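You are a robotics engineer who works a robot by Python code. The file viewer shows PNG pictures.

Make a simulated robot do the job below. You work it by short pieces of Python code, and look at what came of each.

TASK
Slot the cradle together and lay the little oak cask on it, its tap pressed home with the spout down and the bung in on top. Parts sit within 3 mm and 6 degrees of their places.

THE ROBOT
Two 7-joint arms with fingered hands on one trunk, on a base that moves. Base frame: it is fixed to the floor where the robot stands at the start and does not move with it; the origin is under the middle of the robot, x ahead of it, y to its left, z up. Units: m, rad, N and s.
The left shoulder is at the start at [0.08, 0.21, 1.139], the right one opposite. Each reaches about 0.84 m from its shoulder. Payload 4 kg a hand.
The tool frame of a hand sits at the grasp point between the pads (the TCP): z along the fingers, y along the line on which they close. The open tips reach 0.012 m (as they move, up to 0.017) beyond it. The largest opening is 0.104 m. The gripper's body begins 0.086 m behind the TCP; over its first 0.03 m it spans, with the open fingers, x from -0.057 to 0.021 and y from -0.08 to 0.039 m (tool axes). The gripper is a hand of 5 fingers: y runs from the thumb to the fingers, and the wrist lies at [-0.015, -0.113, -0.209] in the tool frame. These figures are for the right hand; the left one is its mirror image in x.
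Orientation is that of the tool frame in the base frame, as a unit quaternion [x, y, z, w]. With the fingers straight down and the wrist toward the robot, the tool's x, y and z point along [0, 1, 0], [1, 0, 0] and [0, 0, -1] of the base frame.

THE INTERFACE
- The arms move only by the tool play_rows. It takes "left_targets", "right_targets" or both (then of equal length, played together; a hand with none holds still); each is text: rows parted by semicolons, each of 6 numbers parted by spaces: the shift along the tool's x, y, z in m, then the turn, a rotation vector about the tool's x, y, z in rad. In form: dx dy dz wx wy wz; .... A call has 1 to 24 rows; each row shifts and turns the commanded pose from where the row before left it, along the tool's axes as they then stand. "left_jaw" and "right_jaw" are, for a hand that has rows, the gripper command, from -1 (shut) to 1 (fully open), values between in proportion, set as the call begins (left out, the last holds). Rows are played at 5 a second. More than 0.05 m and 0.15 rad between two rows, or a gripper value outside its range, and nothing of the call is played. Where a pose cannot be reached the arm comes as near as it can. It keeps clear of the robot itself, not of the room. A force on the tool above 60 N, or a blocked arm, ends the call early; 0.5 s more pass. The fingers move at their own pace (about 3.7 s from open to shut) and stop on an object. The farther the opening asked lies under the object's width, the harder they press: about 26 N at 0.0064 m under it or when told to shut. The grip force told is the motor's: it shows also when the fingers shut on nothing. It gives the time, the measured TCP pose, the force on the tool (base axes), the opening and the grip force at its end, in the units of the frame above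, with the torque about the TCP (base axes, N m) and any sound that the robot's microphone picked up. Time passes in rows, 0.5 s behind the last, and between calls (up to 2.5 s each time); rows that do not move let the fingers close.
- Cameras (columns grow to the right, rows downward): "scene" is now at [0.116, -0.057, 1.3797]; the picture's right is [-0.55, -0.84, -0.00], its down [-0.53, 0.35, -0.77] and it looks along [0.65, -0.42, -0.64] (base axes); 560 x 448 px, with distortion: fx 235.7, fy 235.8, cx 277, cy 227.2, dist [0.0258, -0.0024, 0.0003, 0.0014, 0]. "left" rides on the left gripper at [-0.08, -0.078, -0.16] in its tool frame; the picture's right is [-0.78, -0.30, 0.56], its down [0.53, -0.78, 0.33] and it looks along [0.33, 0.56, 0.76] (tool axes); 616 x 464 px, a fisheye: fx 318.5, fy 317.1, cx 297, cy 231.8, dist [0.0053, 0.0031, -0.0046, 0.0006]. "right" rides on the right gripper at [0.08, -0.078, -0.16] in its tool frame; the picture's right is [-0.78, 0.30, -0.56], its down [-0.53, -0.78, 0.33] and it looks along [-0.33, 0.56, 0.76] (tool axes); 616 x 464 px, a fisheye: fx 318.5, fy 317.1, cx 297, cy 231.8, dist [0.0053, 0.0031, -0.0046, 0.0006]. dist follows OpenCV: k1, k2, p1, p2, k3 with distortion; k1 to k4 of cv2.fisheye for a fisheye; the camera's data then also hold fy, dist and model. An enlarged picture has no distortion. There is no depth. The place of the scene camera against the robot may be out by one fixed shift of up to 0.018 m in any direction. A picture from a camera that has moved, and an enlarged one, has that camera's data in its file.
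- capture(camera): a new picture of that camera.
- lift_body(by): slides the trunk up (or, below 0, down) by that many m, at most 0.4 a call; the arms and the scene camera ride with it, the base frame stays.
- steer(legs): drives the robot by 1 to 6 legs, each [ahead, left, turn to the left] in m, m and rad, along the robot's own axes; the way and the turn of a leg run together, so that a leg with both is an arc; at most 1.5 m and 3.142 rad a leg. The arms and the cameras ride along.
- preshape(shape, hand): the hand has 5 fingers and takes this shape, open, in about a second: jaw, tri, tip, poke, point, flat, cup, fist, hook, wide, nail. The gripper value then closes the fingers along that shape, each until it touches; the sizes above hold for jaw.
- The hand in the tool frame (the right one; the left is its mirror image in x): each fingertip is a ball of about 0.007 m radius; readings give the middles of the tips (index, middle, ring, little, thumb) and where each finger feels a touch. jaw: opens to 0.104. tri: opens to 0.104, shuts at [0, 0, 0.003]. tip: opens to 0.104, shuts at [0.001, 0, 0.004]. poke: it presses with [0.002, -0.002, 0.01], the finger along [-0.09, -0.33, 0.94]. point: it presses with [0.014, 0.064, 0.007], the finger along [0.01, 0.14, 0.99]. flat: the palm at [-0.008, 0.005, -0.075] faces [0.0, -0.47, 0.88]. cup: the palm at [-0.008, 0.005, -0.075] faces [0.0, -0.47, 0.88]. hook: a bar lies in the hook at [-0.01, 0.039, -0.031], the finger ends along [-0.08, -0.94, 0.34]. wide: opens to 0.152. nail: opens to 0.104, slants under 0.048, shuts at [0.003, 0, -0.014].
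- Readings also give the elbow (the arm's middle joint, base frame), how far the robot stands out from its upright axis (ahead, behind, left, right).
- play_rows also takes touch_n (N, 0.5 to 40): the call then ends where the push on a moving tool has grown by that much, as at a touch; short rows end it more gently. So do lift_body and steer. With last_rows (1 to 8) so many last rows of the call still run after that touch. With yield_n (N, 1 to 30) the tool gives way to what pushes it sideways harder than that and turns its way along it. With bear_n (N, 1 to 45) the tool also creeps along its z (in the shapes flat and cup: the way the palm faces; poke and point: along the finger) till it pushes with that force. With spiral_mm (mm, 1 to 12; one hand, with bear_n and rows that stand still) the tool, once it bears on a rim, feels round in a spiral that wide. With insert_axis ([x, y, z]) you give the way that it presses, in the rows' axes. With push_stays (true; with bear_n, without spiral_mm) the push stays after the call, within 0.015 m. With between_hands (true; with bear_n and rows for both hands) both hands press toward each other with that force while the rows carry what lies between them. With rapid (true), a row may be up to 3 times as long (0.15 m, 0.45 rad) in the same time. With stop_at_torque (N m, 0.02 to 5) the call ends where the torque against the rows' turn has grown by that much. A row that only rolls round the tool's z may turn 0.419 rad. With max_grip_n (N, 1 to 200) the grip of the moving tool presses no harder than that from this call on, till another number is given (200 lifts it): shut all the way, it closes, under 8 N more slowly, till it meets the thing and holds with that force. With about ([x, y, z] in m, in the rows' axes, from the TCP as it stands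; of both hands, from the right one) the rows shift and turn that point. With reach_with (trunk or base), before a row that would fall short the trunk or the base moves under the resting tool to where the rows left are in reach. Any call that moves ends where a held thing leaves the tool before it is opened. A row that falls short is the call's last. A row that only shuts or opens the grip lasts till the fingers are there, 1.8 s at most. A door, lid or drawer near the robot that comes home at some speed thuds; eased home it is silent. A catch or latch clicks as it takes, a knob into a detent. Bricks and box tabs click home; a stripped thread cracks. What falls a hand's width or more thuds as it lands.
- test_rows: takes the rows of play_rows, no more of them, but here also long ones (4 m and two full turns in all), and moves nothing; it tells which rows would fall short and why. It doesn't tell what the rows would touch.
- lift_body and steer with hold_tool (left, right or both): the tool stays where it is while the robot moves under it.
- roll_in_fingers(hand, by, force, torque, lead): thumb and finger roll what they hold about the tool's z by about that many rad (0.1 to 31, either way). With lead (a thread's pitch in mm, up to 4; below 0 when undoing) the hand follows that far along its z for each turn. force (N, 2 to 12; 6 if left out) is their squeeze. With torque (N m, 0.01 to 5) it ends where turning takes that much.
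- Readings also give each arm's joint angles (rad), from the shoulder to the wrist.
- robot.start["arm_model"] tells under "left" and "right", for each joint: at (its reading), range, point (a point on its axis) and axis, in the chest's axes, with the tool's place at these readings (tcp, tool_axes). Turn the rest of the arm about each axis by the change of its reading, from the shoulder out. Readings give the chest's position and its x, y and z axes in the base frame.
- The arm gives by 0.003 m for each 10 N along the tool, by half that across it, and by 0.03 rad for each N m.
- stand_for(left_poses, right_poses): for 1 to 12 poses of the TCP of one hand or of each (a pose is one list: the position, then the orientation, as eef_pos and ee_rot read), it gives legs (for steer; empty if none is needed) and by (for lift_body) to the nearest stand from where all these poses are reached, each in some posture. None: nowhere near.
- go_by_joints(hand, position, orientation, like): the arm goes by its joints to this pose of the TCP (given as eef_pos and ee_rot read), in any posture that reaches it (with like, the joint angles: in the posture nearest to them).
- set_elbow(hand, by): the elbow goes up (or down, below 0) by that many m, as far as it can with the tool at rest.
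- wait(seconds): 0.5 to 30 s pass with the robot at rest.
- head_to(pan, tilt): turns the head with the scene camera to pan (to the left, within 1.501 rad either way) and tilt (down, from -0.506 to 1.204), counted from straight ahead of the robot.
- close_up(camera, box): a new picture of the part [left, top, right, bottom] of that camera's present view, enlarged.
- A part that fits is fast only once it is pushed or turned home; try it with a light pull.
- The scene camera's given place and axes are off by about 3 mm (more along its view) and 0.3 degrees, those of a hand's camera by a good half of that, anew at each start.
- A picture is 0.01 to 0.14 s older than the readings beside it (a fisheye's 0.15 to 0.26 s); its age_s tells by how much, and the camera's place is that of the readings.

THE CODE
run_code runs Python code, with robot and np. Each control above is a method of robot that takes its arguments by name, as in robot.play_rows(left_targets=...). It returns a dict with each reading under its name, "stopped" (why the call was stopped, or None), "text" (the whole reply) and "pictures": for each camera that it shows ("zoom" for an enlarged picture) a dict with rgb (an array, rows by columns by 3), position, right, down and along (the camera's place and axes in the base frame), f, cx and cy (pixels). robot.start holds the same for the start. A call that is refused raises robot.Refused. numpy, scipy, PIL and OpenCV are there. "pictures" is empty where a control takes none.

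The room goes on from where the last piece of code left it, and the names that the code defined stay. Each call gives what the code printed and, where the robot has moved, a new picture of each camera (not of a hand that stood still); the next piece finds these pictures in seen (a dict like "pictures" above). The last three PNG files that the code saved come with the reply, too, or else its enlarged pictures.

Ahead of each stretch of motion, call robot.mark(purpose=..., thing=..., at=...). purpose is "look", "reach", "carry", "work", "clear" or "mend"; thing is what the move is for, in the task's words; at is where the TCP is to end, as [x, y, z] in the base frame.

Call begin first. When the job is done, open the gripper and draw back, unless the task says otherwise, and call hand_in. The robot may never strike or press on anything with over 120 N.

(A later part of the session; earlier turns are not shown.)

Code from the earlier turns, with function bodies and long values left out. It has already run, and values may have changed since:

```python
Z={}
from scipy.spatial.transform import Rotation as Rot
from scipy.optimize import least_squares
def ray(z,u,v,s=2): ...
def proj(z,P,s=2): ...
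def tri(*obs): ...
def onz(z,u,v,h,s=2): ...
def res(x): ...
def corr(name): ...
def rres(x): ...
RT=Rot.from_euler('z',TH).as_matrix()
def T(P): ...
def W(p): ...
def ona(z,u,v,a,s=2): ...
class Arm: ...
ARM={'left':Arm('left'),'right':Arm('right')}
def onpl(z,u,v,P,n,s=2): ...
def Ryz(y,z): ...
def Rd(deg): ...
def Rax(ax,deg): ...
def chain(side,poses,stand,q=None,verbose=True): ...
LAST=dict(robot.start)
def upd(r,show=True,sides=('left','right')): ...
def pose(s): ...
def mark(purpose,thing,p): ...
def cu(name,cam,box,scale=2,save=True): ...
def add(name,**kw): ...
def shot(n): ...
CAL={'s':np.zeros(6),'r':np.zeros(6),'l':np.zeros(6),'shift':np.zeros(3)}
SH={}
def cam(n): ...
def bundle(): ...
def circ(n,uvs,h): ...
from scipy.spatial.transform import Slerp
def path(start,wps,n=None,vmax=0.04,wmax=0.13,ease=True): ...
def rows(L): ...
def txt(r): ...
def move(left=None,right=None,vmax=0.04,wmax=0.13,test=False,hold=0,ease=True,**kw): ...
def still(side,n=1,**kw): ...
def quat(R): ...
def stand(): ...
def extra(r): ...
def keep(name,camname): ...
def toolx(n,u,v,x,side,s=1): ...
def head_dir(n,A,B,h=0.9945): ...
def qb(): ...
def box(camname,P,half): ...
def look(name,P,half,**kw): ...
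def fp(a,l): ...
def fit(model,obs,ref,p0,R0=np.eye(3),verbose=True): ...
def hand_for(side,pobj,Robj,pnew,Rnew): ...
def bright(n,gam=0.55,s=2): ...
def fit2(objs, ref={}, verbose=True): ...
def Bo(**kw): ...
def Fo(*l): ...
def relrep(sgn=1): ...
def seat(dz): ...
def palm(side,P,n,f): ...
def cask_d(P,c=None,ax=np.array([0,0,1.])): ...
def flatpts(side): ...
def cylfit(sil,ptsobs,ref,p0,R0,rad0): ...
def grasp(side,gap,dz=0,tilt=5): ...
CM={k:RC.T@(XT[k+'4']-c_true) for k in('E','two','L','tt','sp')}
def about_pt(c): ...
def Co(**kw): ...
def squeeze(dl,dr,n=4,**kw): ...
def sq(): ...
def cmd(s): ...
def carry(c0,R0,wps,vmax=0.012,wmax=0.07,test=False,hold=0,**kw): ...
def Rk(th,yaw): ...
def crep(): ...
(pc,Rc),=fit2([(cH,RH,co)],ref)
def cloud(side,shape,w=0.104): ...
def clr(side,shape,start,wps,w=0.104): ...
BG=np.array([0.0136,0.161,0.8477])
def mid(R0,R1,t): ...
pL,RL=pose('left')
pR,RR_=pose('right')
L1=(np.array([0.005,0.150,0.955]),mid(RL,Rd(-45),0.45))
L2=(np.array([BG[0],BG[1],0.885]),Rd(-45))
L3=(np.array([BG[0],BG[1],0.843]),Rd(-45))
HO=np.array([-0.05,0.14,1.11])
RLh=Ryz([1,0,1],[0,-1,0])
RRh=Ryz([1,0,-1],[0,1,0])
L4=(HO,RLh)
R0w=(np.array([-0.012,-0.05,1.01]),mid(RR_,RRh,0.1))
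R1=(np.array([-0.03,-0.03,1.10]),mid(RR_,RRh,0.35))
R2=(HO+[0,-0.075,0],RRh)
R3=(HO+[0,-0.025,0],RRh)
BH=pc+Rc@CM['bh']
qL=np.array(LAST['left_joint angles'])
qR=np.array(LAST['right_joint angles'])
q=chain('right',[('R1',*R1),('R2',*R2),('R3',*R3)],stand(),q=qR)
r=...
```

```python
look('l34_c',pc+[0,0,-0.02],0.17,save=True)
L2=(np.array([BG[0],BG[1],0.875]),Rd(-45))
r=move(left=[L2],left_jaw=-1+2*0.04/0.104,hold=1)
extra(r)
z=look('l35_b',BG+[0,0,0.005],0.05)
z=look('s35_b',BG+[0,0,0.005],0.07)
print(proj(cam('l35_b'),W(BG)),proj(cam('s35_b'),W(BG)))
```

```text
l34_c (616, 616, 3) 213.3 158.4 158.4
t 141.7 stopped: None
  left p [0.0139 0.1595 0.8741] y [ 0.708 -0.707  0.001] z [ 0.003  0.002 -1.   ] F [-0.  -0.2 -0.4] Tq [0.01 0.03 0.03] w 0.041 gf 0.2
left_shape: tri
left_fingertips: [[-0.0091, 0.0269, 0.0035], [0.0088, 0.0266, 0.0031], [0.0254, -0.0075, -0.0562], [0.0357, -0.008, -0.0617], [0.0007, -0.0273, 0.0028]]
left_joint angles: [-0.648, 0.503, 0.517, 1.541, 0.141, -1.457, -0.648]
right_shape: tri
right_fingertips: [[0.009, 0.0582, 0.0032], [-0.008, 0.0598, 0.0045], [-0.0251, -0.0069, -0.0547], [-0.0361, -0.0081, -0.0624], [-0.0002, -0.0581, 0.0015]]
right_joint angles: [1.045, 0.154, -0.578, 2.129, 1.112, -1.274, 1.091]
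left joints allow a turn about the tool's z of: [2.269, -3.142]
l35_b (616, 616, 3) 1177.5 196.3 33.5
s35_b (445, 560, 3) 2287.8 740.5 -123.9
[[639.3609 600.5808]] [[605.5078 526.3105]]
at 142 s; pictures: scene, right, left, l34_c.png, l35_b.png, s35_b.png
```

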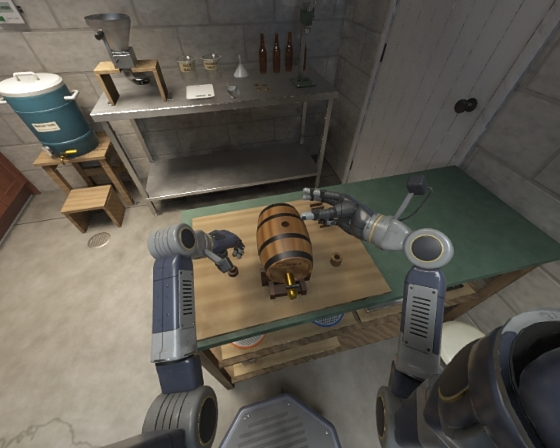

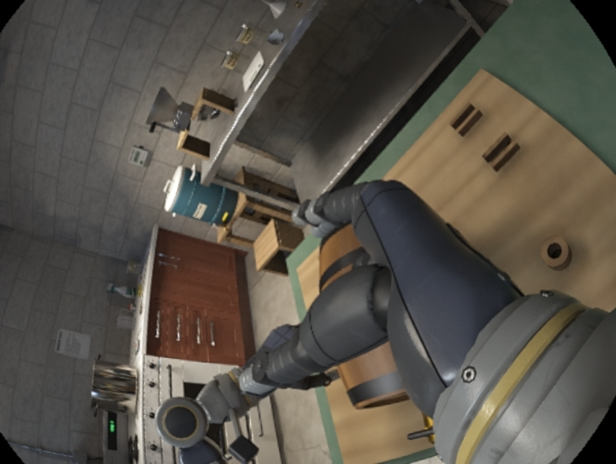

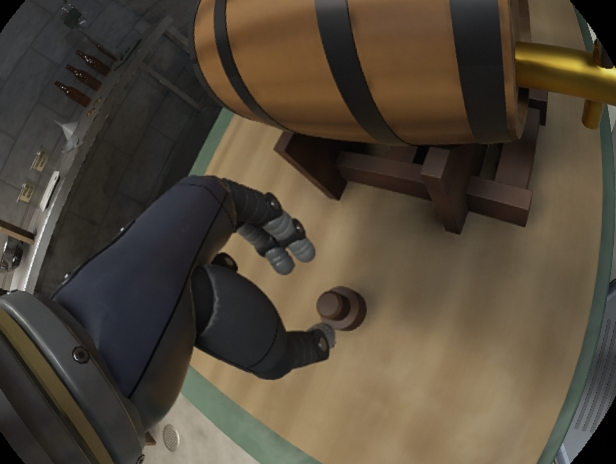

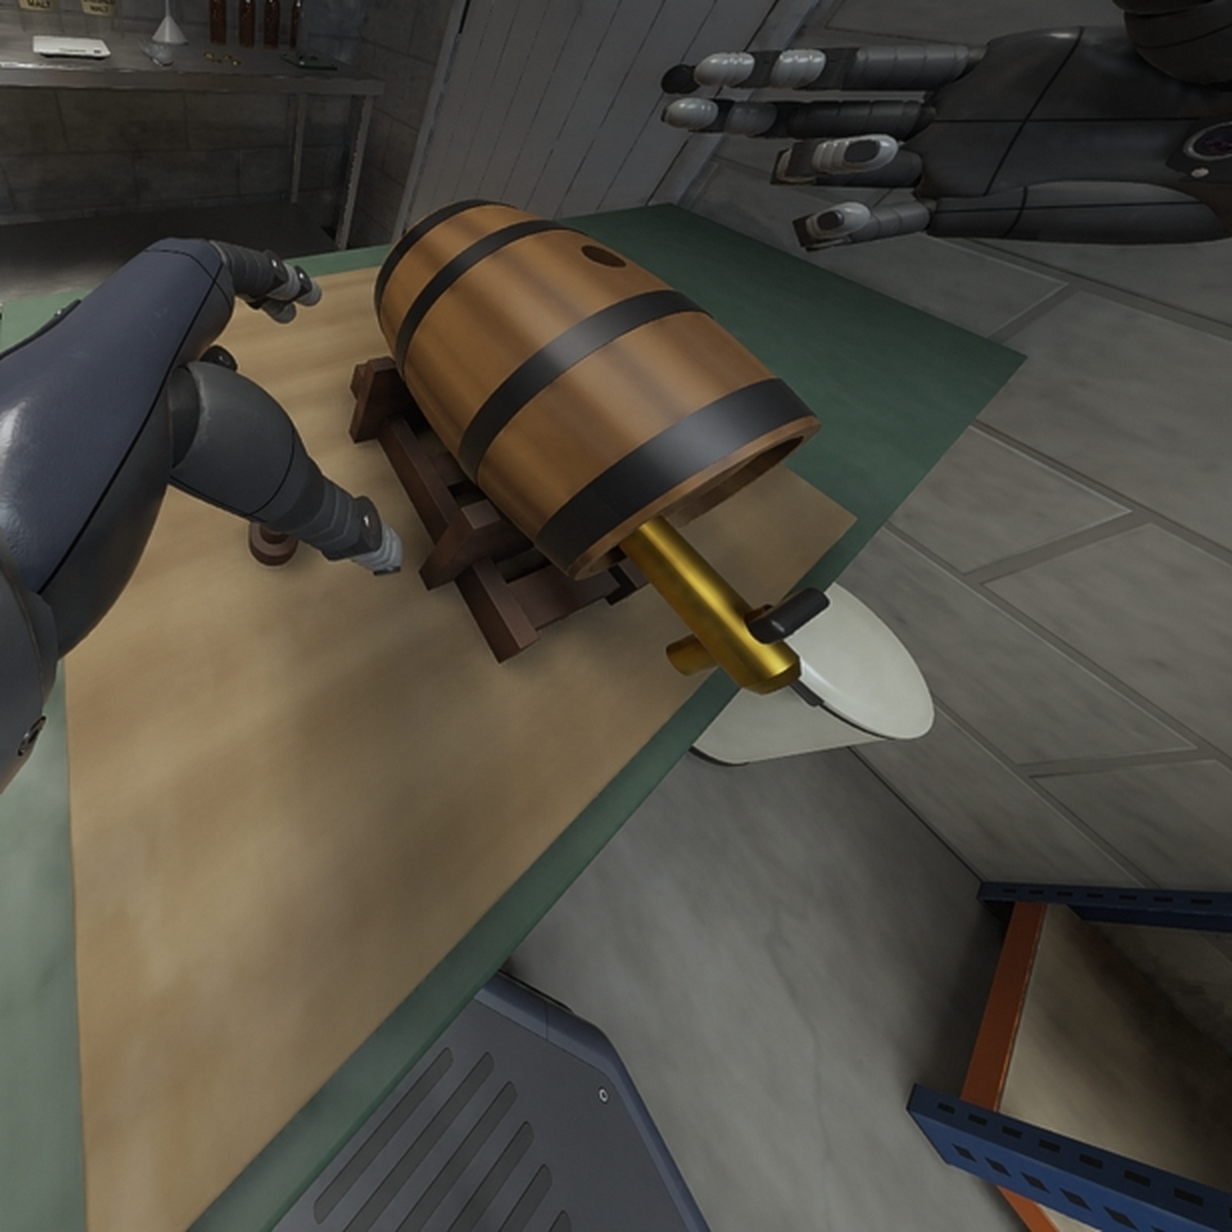

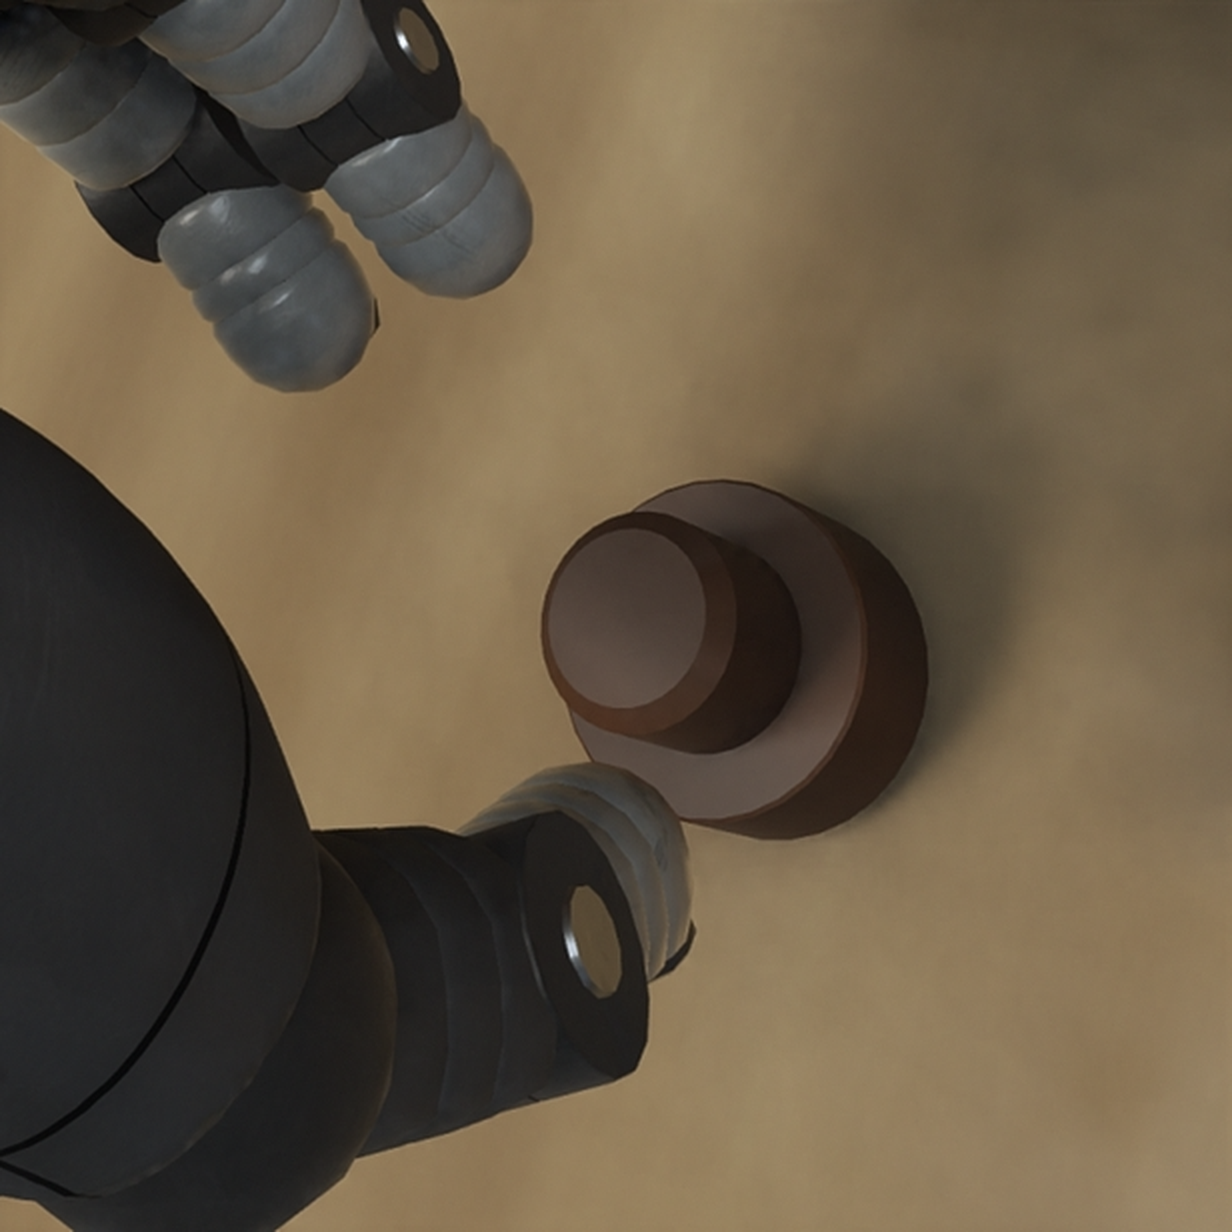

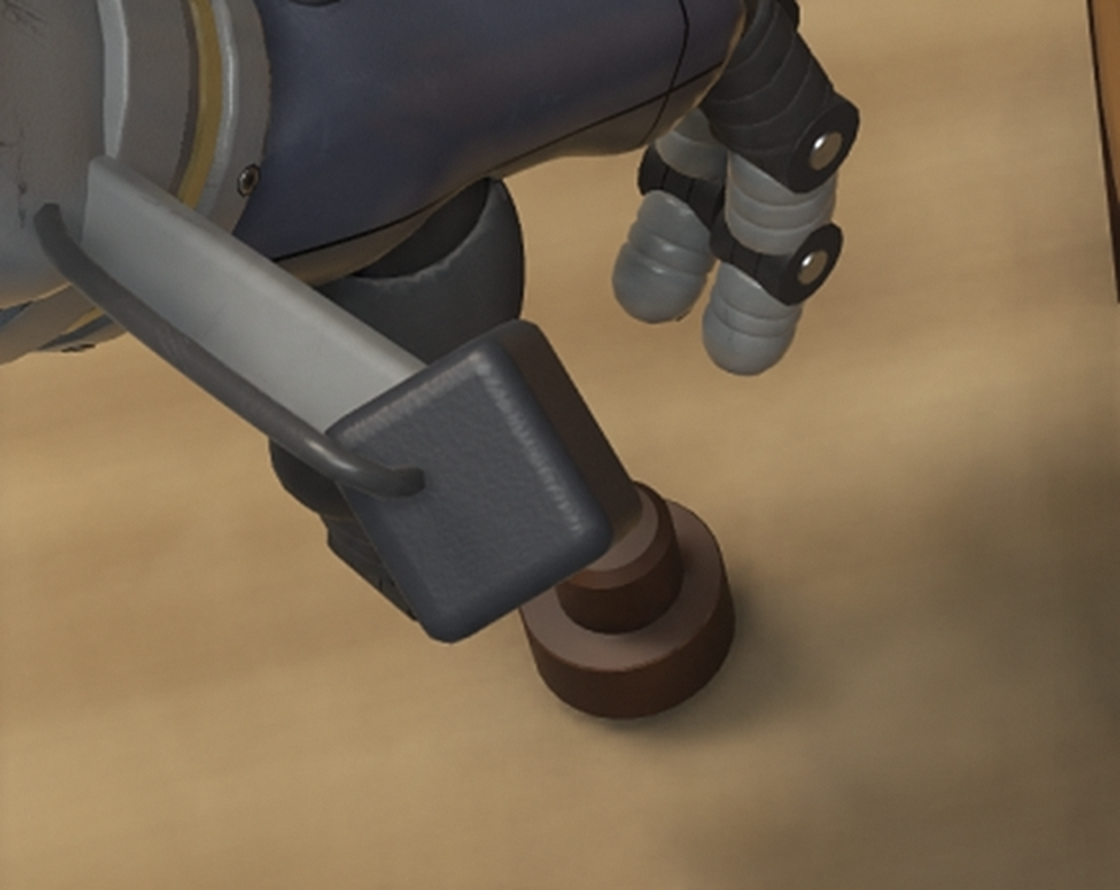

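```python
OB={'l35_b':{0:[(549,630),(585,543),(635,529),(690,555),(706,610),(680,682),(622,708),(570,685)],1:[(737,615),(712,540),(640,512),(705,698),(635,735),(542,630)],2:[(801,640),(780,572),(770,722),(705,753)],3:[(868,640),(720,480),(830,765),(715,826)],4:[(928,675),(895,570),(880,790),(780,839)]},
'l33_b':{0:[(622,480),(660,420),(750,397),(850,425),(891,490),(850,555),(765,577),(670,550)],1:[(577,495),(620,572),(750,613),(913,500),(740,388)],2:[(520,580),(555,655),(670,696)],3:[(403,595),(440,690),(560,760),(615,420)],4:[(348,690),(400,790),(520,848)]},
's35_b':{4:[(620,718),(560,702),(690,692),(735,620)],3:[(615,672),(555,655),(690,643),(728,570)],2:[(618,633),(670,608)],1:[(610,589),(660,562)],0:[(605,572),(658,520)]}}
def tray(n,u,v):
    p,d=ray(cam(n),u,v);return T(p),d@RT
RAYS=[(k,*tray(n,u,v),n) for n,o in OB.items() for k,uv in o.items() for u,v in uv]
def res(x):
    rr=[x[3],x[4],x[4],x[5],x[5]];hh=[0,x[6],x[7],x[7]+0.0005,x[8]];o=[]
    for k,p,d,n in RAYS:
        P=p+d*(x[2]-hh[k]-p[2])/d[2];o.append(np.linalg.norm(P[:2]-x[:2])-rr[k])
    return np.array(o)*1000
s=least_squares(res,[*BG,.008,.0098,.016,.003,.016,.032]);print((s.x*1000).round(1),np.abs(s.fun).max(),s.fun.std())
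```

```text
[ 19.5 162.9 837.8   8.3  10.3  16.7   2.1  16.   30.3] 2.1498023591010105 0.7414480527599077
at 142 s; pictures: none, as the robot has not moved
```

```python
names=list(OB)
for zt in(0.813,0.814):
    def res(x):
        rr=[x[0],x[1],x[1],x[2],x[2]];hh=[0,x[3],x[4],x[4]+0.0005,x[5]-0.0005];o=[]
        for k,p,d,n in RAYS:
            i=6+2*names.index(n)
            P=p+d*(zt+x[5]-hh[k]-p[2])/d[2];o.append(np.linalg.norm(P[:2]-x[i:i+2])-rr[k])
        return np.array(o)*1000
    s=least_squares(res,[.008,.0098,.016,.003,.016,.032]+list(BG[:2])*3);print(names,(s.x*1000).round(1),np.abs(s.fun).max().round(2),s.fun.std().round(2))
print(CAL, list(SH.keys())[-10:])
p,R=pose('left')
for t in LAST['left_fingertips']: print(t,proj(cam('l35_b'),W(p+R@np.array(t))),proj('l35_b',W(p+R@np.array(t))))
print(R.T@(T(Z['l35_b']['position'])-p),R.T@(T(cam('l35_b')['position'])-p))
```

```text
['l35_b', 'l33_b', 's35_b'] [  8.   10.   16.3   2.1  15.8  30.8  16.7 163.   14.8 162.4  16.3 161.2] 0.61 0.22
['l35_b', 'l33_b', 's35_b'] [  8.    9.9  16.2   2.1  15.8  30.7  16.2 163.   14.3 162.4  15.6 161.1] 0.59 0.22
{'s': array([-0.002 , -0.0003,  0.0011,  0.0022, -0.0074, -0.0018]), 'r': array([ 0.0016, -0.0014, -0.0043,  0.0035, -0.0002, -0.0016]), 'l': array([-0.0003, -0.0009,  0.0033,  0.0006, -0.0034, -0.0005]), 'shift': array([ 0.0003, -0.0032,  0.0081])} ['s4', 'r5', 'l18', 'r15', 'r18', 's18', 'l24', 'r23', 'r24', 's24']
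[-0.0091, 0.0269, 0.0035] [[487.5713 209.8368]] [[475.0174 195.3441]]
[0.0088, 0.0266, 0.0031] [[326.9454 315.8073]] [[317.0785 300.1107]]
[0.0254, -0.0075, -0.0562] [[-265.8263  657.8752]] [[-263.9903  630.0355]]
[0.0357, -0.008, -0.0617] [[-442.6372  726.3591]] [[-437.2023  697.1446]]
[0.0007, -0.0273, 0.0028] [[609.8251 864.6448]] [[594.5343 835.6006]]
[-0.0785 -0.0771 -0.1608] [-0.0777 -0.0745 -0.1587]
at 142 s; pictures: none, as the robot has not moved
```

```python
BG=np.array([0.0152,0.1620,0.8443])
L3=(np.array([BG[0],BG[1],0.8408]),Rd(-45))
mark('reach','bung',L3[0])
r=move(left=[L3],vmax=0.012)
r=still('left',1,left_jaw=-1,max_grip_n=13)
extra(r)
z=look('l36_b',BG+[0,0,-0.01],0.04)
z=look('s36_b',BG+[0,0,-0.01],0.05)
```

```text
t 142.8 stopped: None
  left p [0.0163 0.1635 0.8396] y [ 0.708 -0.707  0.002] z [ 0.003 -0.001 -1.   ] F [ 0.8 -0.4 -0.1] Tq [0.02 0.01 0.  ] w 0.041 gf 0.0
t 144.9 stopped: None
  left p [0.0166 0.1635 0.8399] y [ 0.708 -0.707  0.002] z [ 0.003 -0.001 -1.   ] F [ 1.1 -0.1  1.2] Tq [-0.03 -0.01 -0.02] w 0.0165 gf 9.3
left_mean force: [0.13, 0.01, 0.41]
left_shape: tri
left_fingertips: [[-0.0078, 0.0147, 0.0039], [0.0091, 0.0127, 0.0015], [0.0247, -0.0067, -0.0609], [0.0361, -0.007, -0.0666], [-0.0003, -0.0146, 0.0014]]
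left_touch: [[-0.0075, 0.0119, 0.0059], [0.0054, 0.0073, 0.0022], -, -, [-0.0007, -0.009, 0.0022]]
left_joint angles: [-0.641, 0.454, 0.524, 1.482, 0.173, -1.363, -0.674]
right_mean force: [-0.22, -0.13, -0.07]
right_shape: tri
right_fingertips: [[0.009, 0.0582, 0.0032], [-0.008, 0.0598, 0.0045], [-0.0251, -0.0069, -0.0547], [-0.0361, -0.0081, -0.0624], [-0.0002, -0.0581, 0.0015]]
right_joint angles: [1.045, 0.154, -0.578, 2.129, 1.112, -1.274, 1.091]
left joints allow a turn about the tool's z of: [1.92, -2.967]
l36_b (616, 616, 3) 1430.3 231.1 12.6
s36_b (445, 560, 3) 3294.4 936.4 -318.6
at 145 s; pictures: scene, left, l36_b.png, s36_b.png
```

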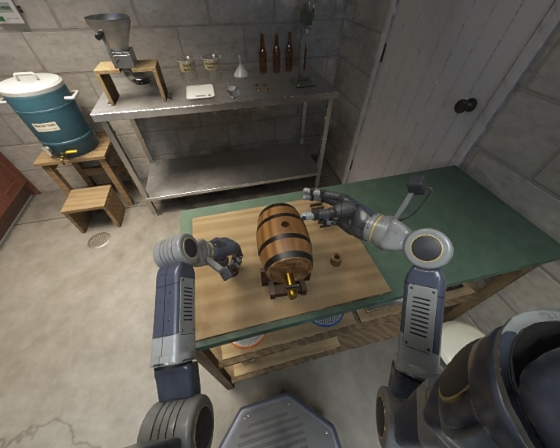

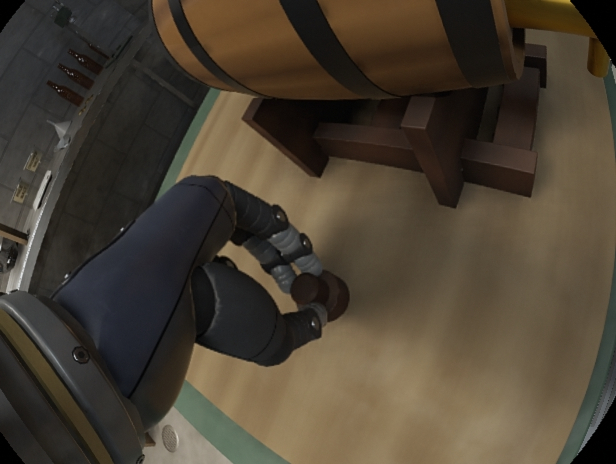

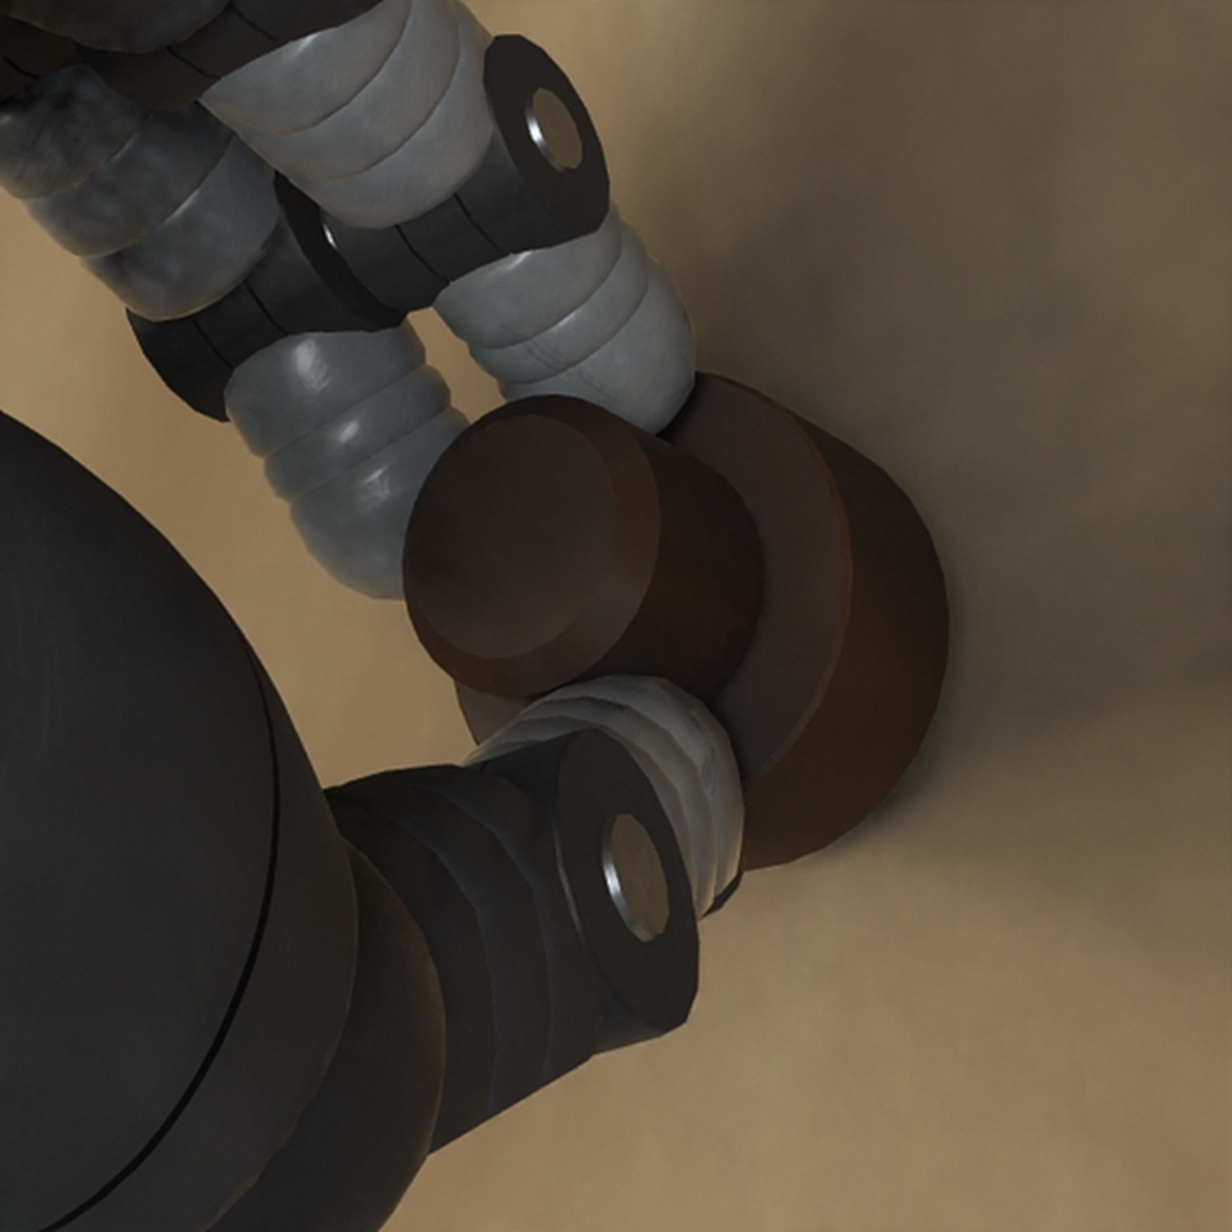

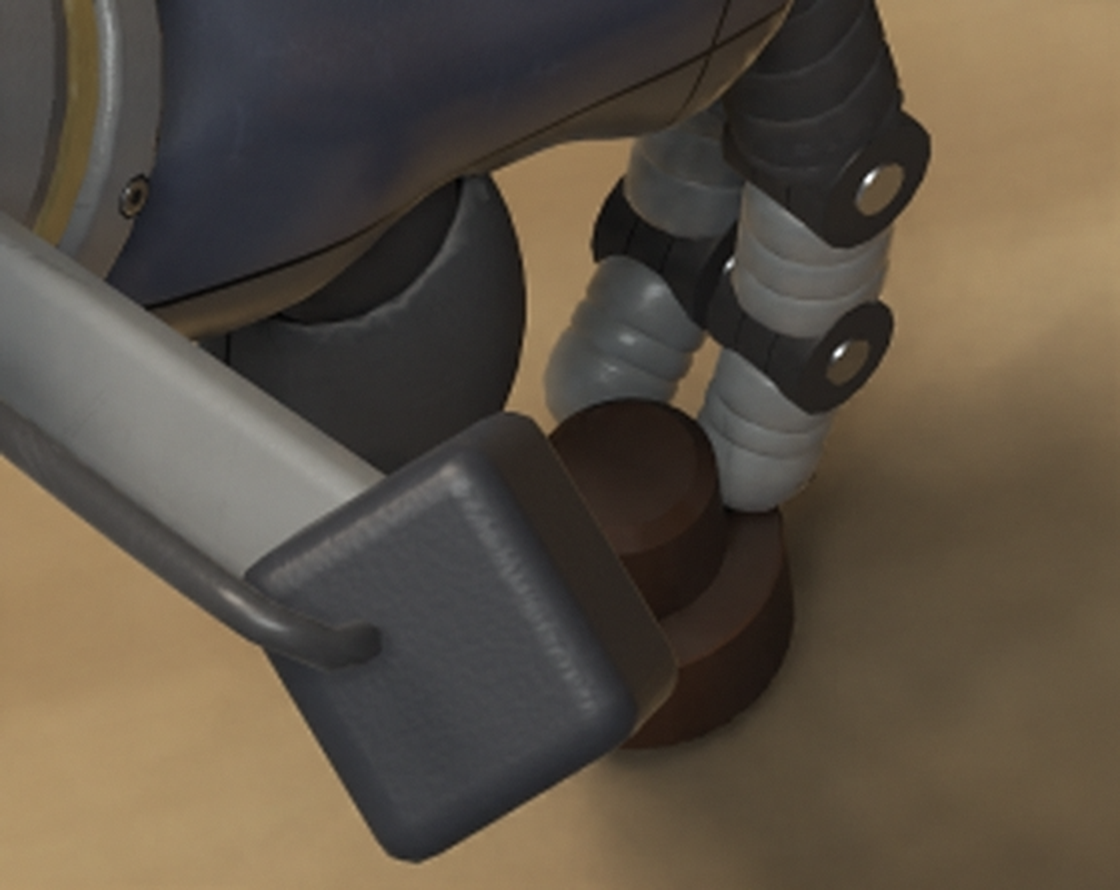

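```python
HO=np.array([-0.05,0.14,1.11])
mark('carry','bung',HO)
p,R=pose('left')
r=move(left=[(p+[0,0.002,.06],R),(HO,RLh)],right=[(HO+[0,-0.07,0],RRh)],right_jaw=-1+2*0.06/0.104,hold=1)
extra(r)
z=look('l37_b',HO+[0,-0.015,0],0.045)
z=look('s37_b',HO+[0,-0.03,0],0.07)
z=look('r37_b',HO+[0,-0.03,0],0.06)
```

```text
t 149.1 stopped: None
  left p [-0.05    0.1409  1.1115] y [0.712 0.002 0.703] z [ 0.006 -1.    -0.003] F [ 0.5 -0.2  0. ] Tq [0.   0.   0.03] w 0.0151 gf 9.2
  right p [-0.0494  0.07    1.111 ] y [ 0.709  0.001 -0.705] z [0.001 1.    0.002] F [ 0.1  1.1 -0.1] Tq [ 0.04  0.01 -0.03] w 0.0591 gf 0.1
left_shape: tri
left_fingertips: [[-0.0085, 0.0137, 0.0038], [0.0089, 0.011, 0.0018], [0.0249, -0.0051, -0.0658], [0.0373, -0.0059, -0.0707], [-0.0004, -0.0138, 0.0026]]
left_touch: [[-0.006, 0.0097, 0.0047], [0.0048, 0.0077, 0.0028], -, -, [-0.0002, -0.0092, 0.0041]]
left_joint angles: [-1.141, 0.435, 1.45, 1.728, 1.546, -1.393, -0.541]
right_shape: tri
right_fingertips: [[0.0078, 0.0373, 0.0043], [-0.0091, 0.0369, 0.0038], [-0.0251, -0.0069, -0.0547], [-0.0371, -0.0085, -0.0617], [0.0003, -0.0381, 0.0032]]
right_joint angles: [0.827, 0.539, -0.702, 1.995, 1.297, -1.482, 1.648]
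left joints allow a turn about the tool's z of: [2.618, -3.142]
right joints allow a turn about the tool's z of: [2.269, -4.014]
l37_b (616, 616, 3) 1291.0 223.9 24.1
s37_b (445, 560, 3) 1502.6 518.9 306.7
r37_b (616, 616, 3) 1023.6 448.5 36.4
at 149 s; pictures: scene, right, left, l37_b.png, s37_b.png, r37_b.png
```

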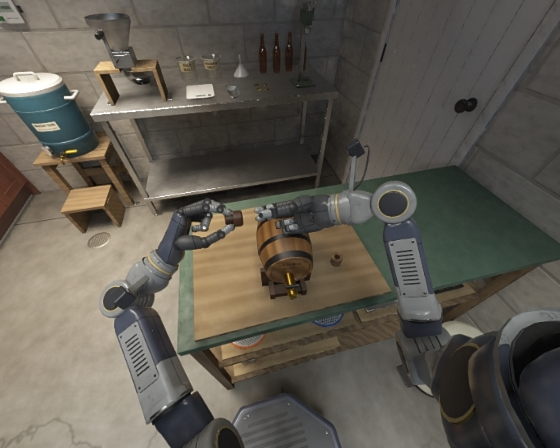

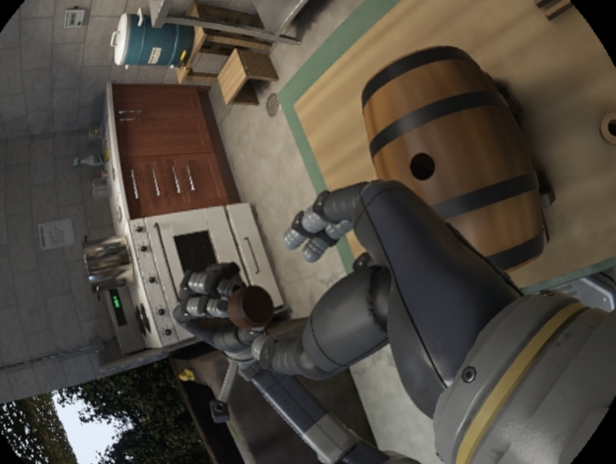

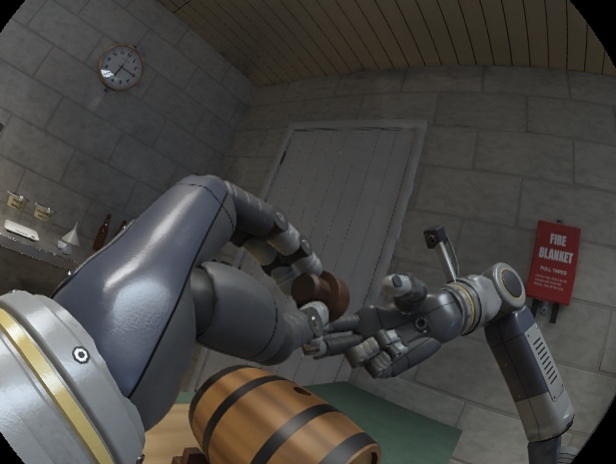

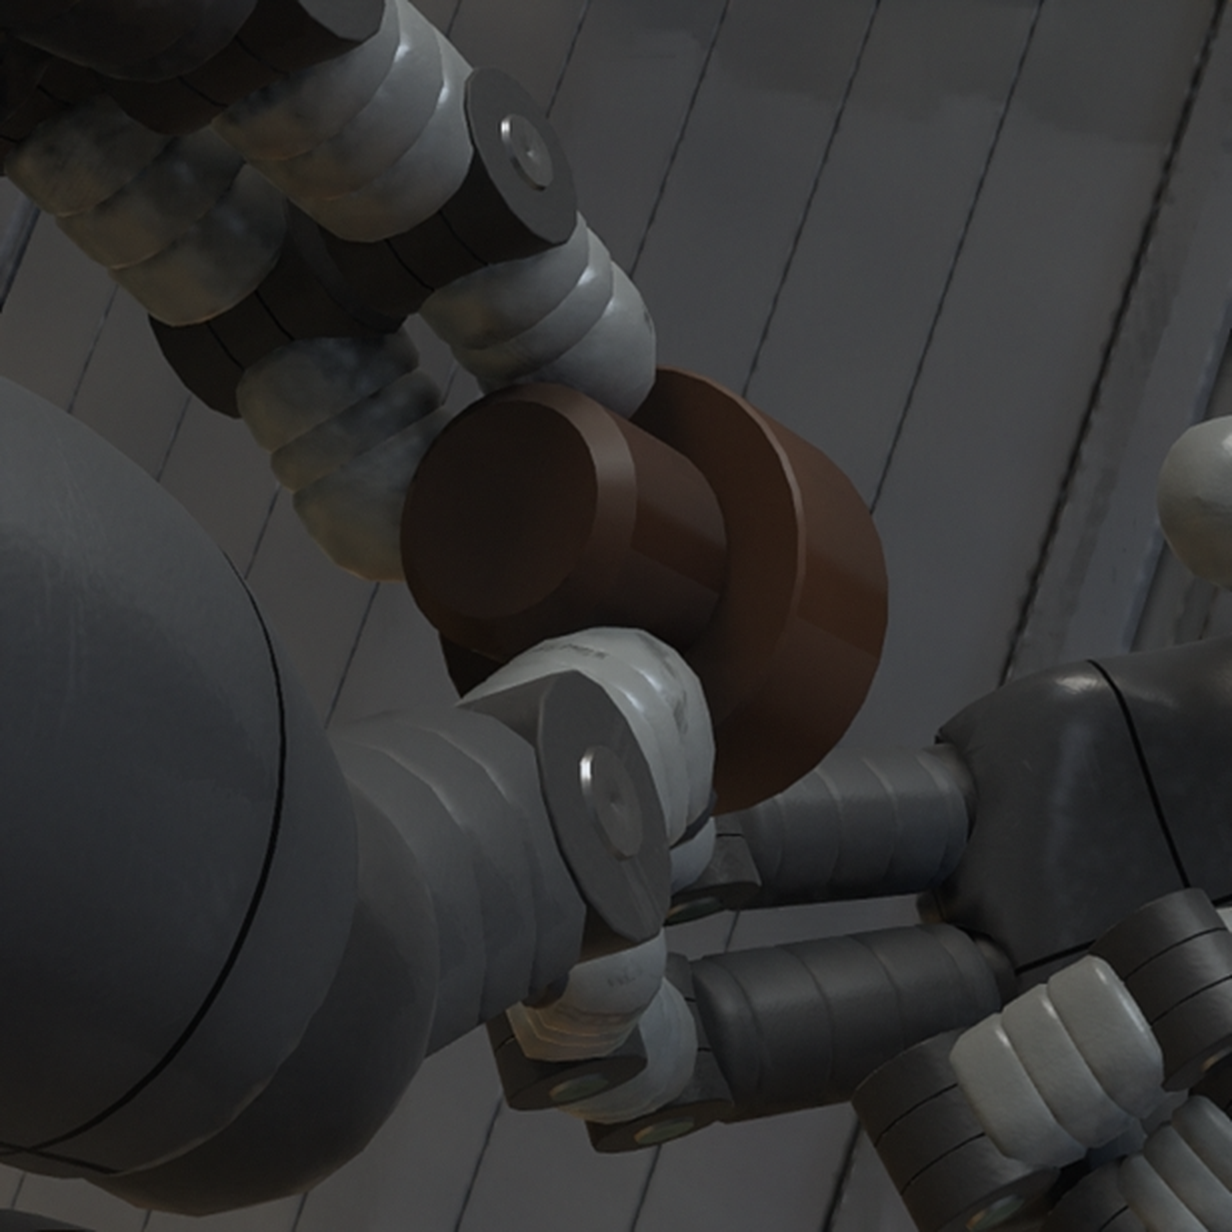

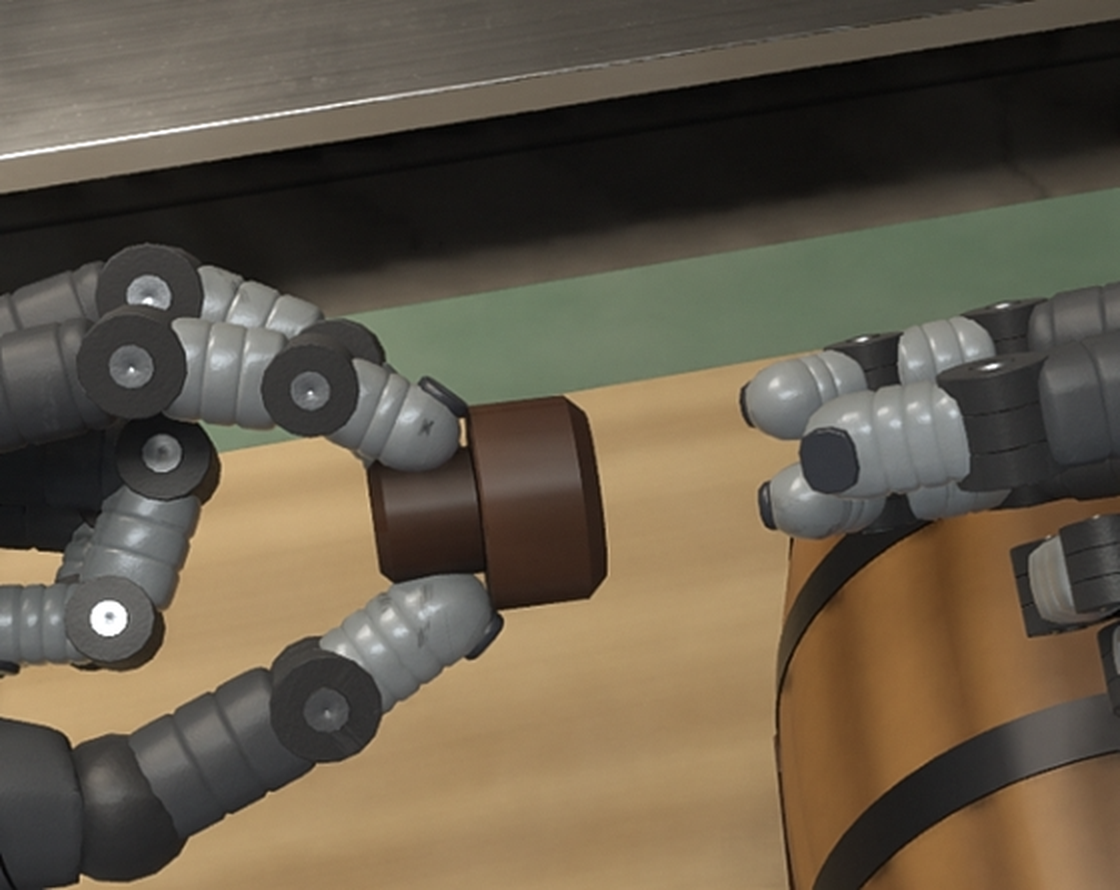

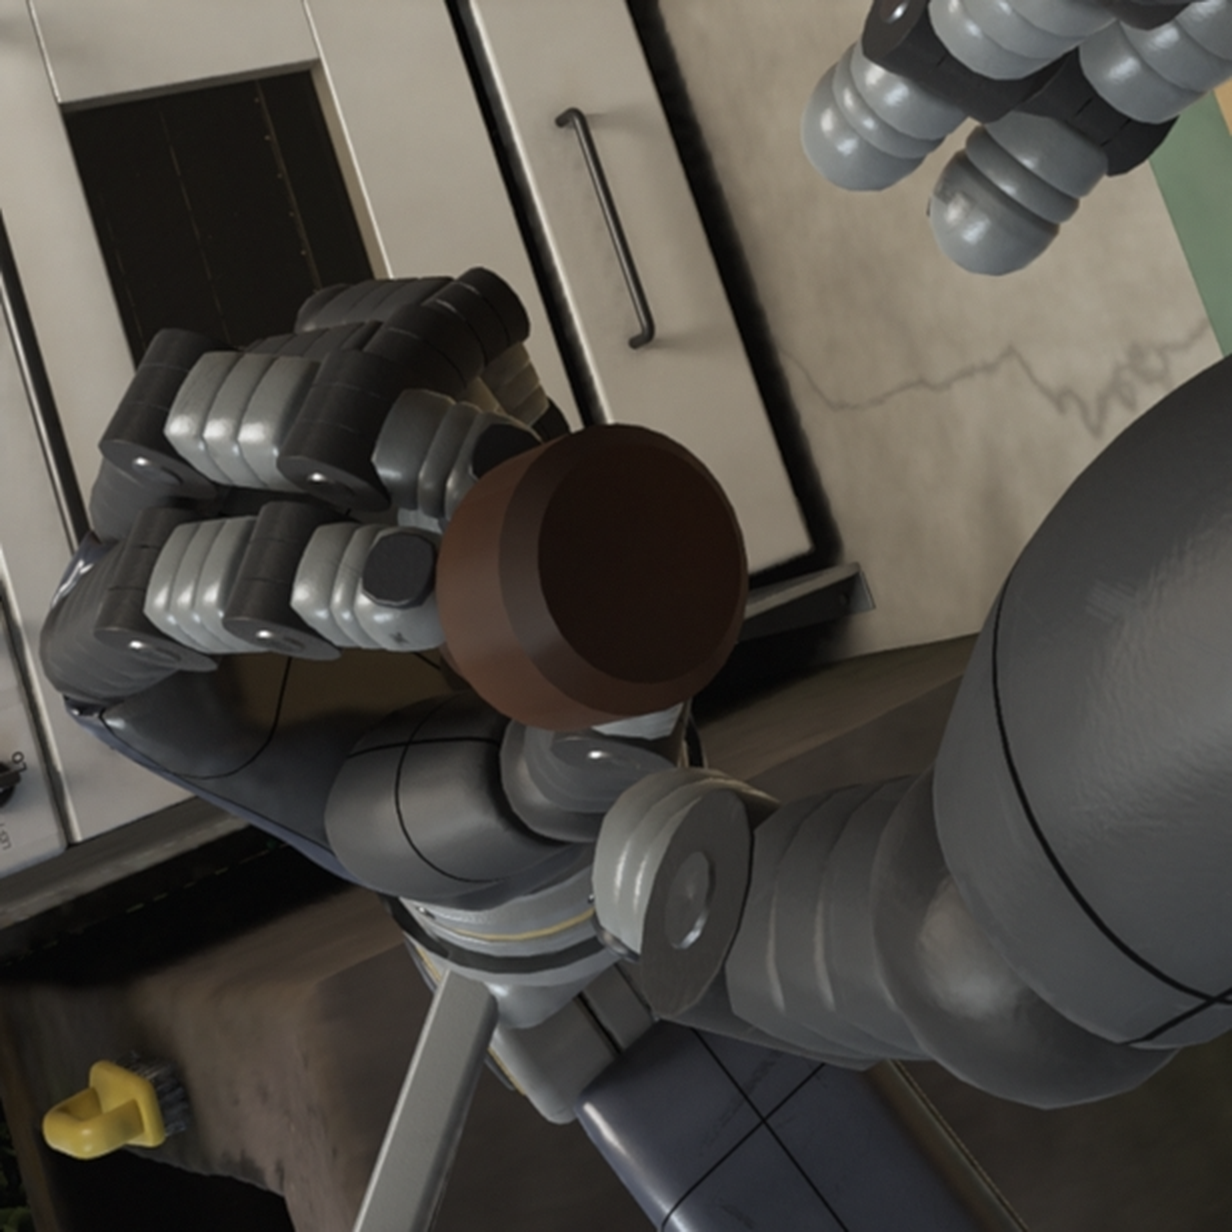

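```python
BC=np.array([[0,.008],[.002,.0099],[.016,.0099],[.0165,.016],[.031,.016],[.034,.013]])
th=np.linspace(0,2*np.pi,1441)
def cdist(c,P0,ax,s,r,uv):
    e1=np.cross(ax,[1,0,0.01]);e1/=np.linalg.norm(e1);e2=np.cross(ax,e1)
    Q=P0+ax*s+r*(np.outer(np.cos(th),e1)+np.outer(np.sin(th),e2))
    U=proj(c,np.array([W(Q[0])])+(Q-Q[0])@RT.T);o=[]
    for p in np.array(uv,float):
        i=np.linalg.norm(U[:-1]-p,axis=1).argmin();t=U[i+1]-U[i];d=p-U[i]
        o.append(np.linalg.norm(d)*np.sign(t[0]*d[1]-t[1]*d[0]) if np.linalg.norm(d)>3 else (t[0]*d[1]-t[1]*d[0])/np.linalg.norm(t))
    return o
def bungfit(OB,P0,ax0,ref,free=False):
    ns=[n for n in OB if n!=ref];cs={n:cam(n) for n in OB};ax0=np.array(ax0,float)
    e1=np.cross(ax0,[1,0,0]);e1/=np.linalg.norm(e1);e2=np.cross(ax0,e1)
    def un(x):
        ax=ax0+e1*x[3]/50+e2*x[4]/50;return P0+x[:3]/1000,ax/np.linalg.norm(ax)
    def res(x):
        P,ax=un(x);o=[];B=BC+x[5:17].reshape(6,2)/1000
        for n,ob in OB.items():
            off=x[17+3*ns.index(n):20+3*ns.index(n)]/1000 if n!=ref else 0
            for k,uv in ob.items(): o+=cdist(cs[n],P+off,ax,*B[k],uv)
        return np.r_[np.array(o)/1.5,x[5:17]/(0.3 if free else 0.02),x[17:]/2]
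    s=least_squares(res,np.zeros(17+3*len(ns)),diff_step=None,loss='soft_l1',f_scale=2)
    P,ax=un(s.x);print('tip',P.round(4),'axis',ax.round(3),'rms',s.fun.std().round(2),'off',dict(zip(ns,s.x[17:].reshape(-1,3).round(1))))
    if free: print((BC*1000+s.x[5:17].reshape(6,2)).round(1).tolist())
    return P,ax,dict(zip(ns,s.x[17:].reshape(-1,3)/1000))
OB={'l37_b':{0:[(597,490),(570,420),(525,400),(560,585),(480,617),(410,540)],1:[(636,500),(605,412),(545,383),(402,540),(445,640)],2:[(726,545),(700,470),(712,618)],3:[(806,540),(760,410),(665,367),(790,630)],4:[(888,595),(850,480),(850,720),(760,804)]},
's37_b':{3:[(468,406),(497,609),(481,500)],4:[(566,396),(590,597),(583,490)],5:[(587,414),(607,573),(602,490)],1:[(394,583),(385,510)],0:[(380,570),(373,510)]},
'r37_b':{5:[(538,555),(570,475),(630,445),(700,470),(742,570),(710,655),(645,683),(570,640)],4:[(499,565),(530,465),(615,424),(747,570),(540,670),(630,712)],3:[(437,590),(470,490),(480,692),(560,730)]}}
Pb,axb,off=bungfit(OB,pose('left')[0]+[0,0.007,0],[0,-1,0],'r37_b',free=True)
for sd,o in(('left',off['l37_b']),('right',0)):
    p,R=pose(sd);print(sd,'tip in tool',((Pb+o-p)@R).round(4),'head mid',((Pb+o+axb*0.024-p)@R).round(4),(axb@R).round(3))
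p,R=pose('right')
for t in np.array(LAST['right_fingertips'])[[0,1,4]]: print(t,proj(cam('r37_b'),W(p+R@t)).round(),proj(cam('s37_b'),W(p+R@t)).round(),proj(cam('l37_b'),W(p+R@t)).round())
z=look('r37_h',BH,0.09)
z=look('l37_h',BH+[0,0,0.0],0.07)
```

```text
tip [-0.0491  0.144   1.1128] axis [-0.01  -0.997 -0.07 ] rms 0.76 off {'l37_b': array([-1. , -0.2,  0.9]), 's37_b': array([-1. , -1.5,  1.2])}
[[-0.0, 8.0], [1.9, 10.0], [15.9, 9.9], [16.4, 16.0], [31.1, 15.9], [34.3, 12.9]]
left tip in tool [-0.0016  0.0015 -0.0029] head mid [-0.0007  0.0001  0.0211] [ 0.037 -0.059  0.998]
right tip in tool [ 0.0013 -0.001   0.074 ] head mid [-0.0001  0.      0.0501] [-0.055  0.041 -0.998]
[0.0078 0.0373 0.0043] [[863. 155.]] [[782. 408.]] [[553. 780.]]
[-0.0091  0.0369  0.0038] [[987. 239.]] [[802. 505.]] [[614. 946.]]
[ 0.0003 -0.0381  0.0032] [[669. 899.]] [[842. 450.]] [[1269.  490.]]
r37_h (616, 616, 3) 526.7 -15.3 489.3
l37_h (616, 616, 3) 1144.2 280.7 -346.3
at 149 s; pictures: r37_h.png, l37_h.png
```

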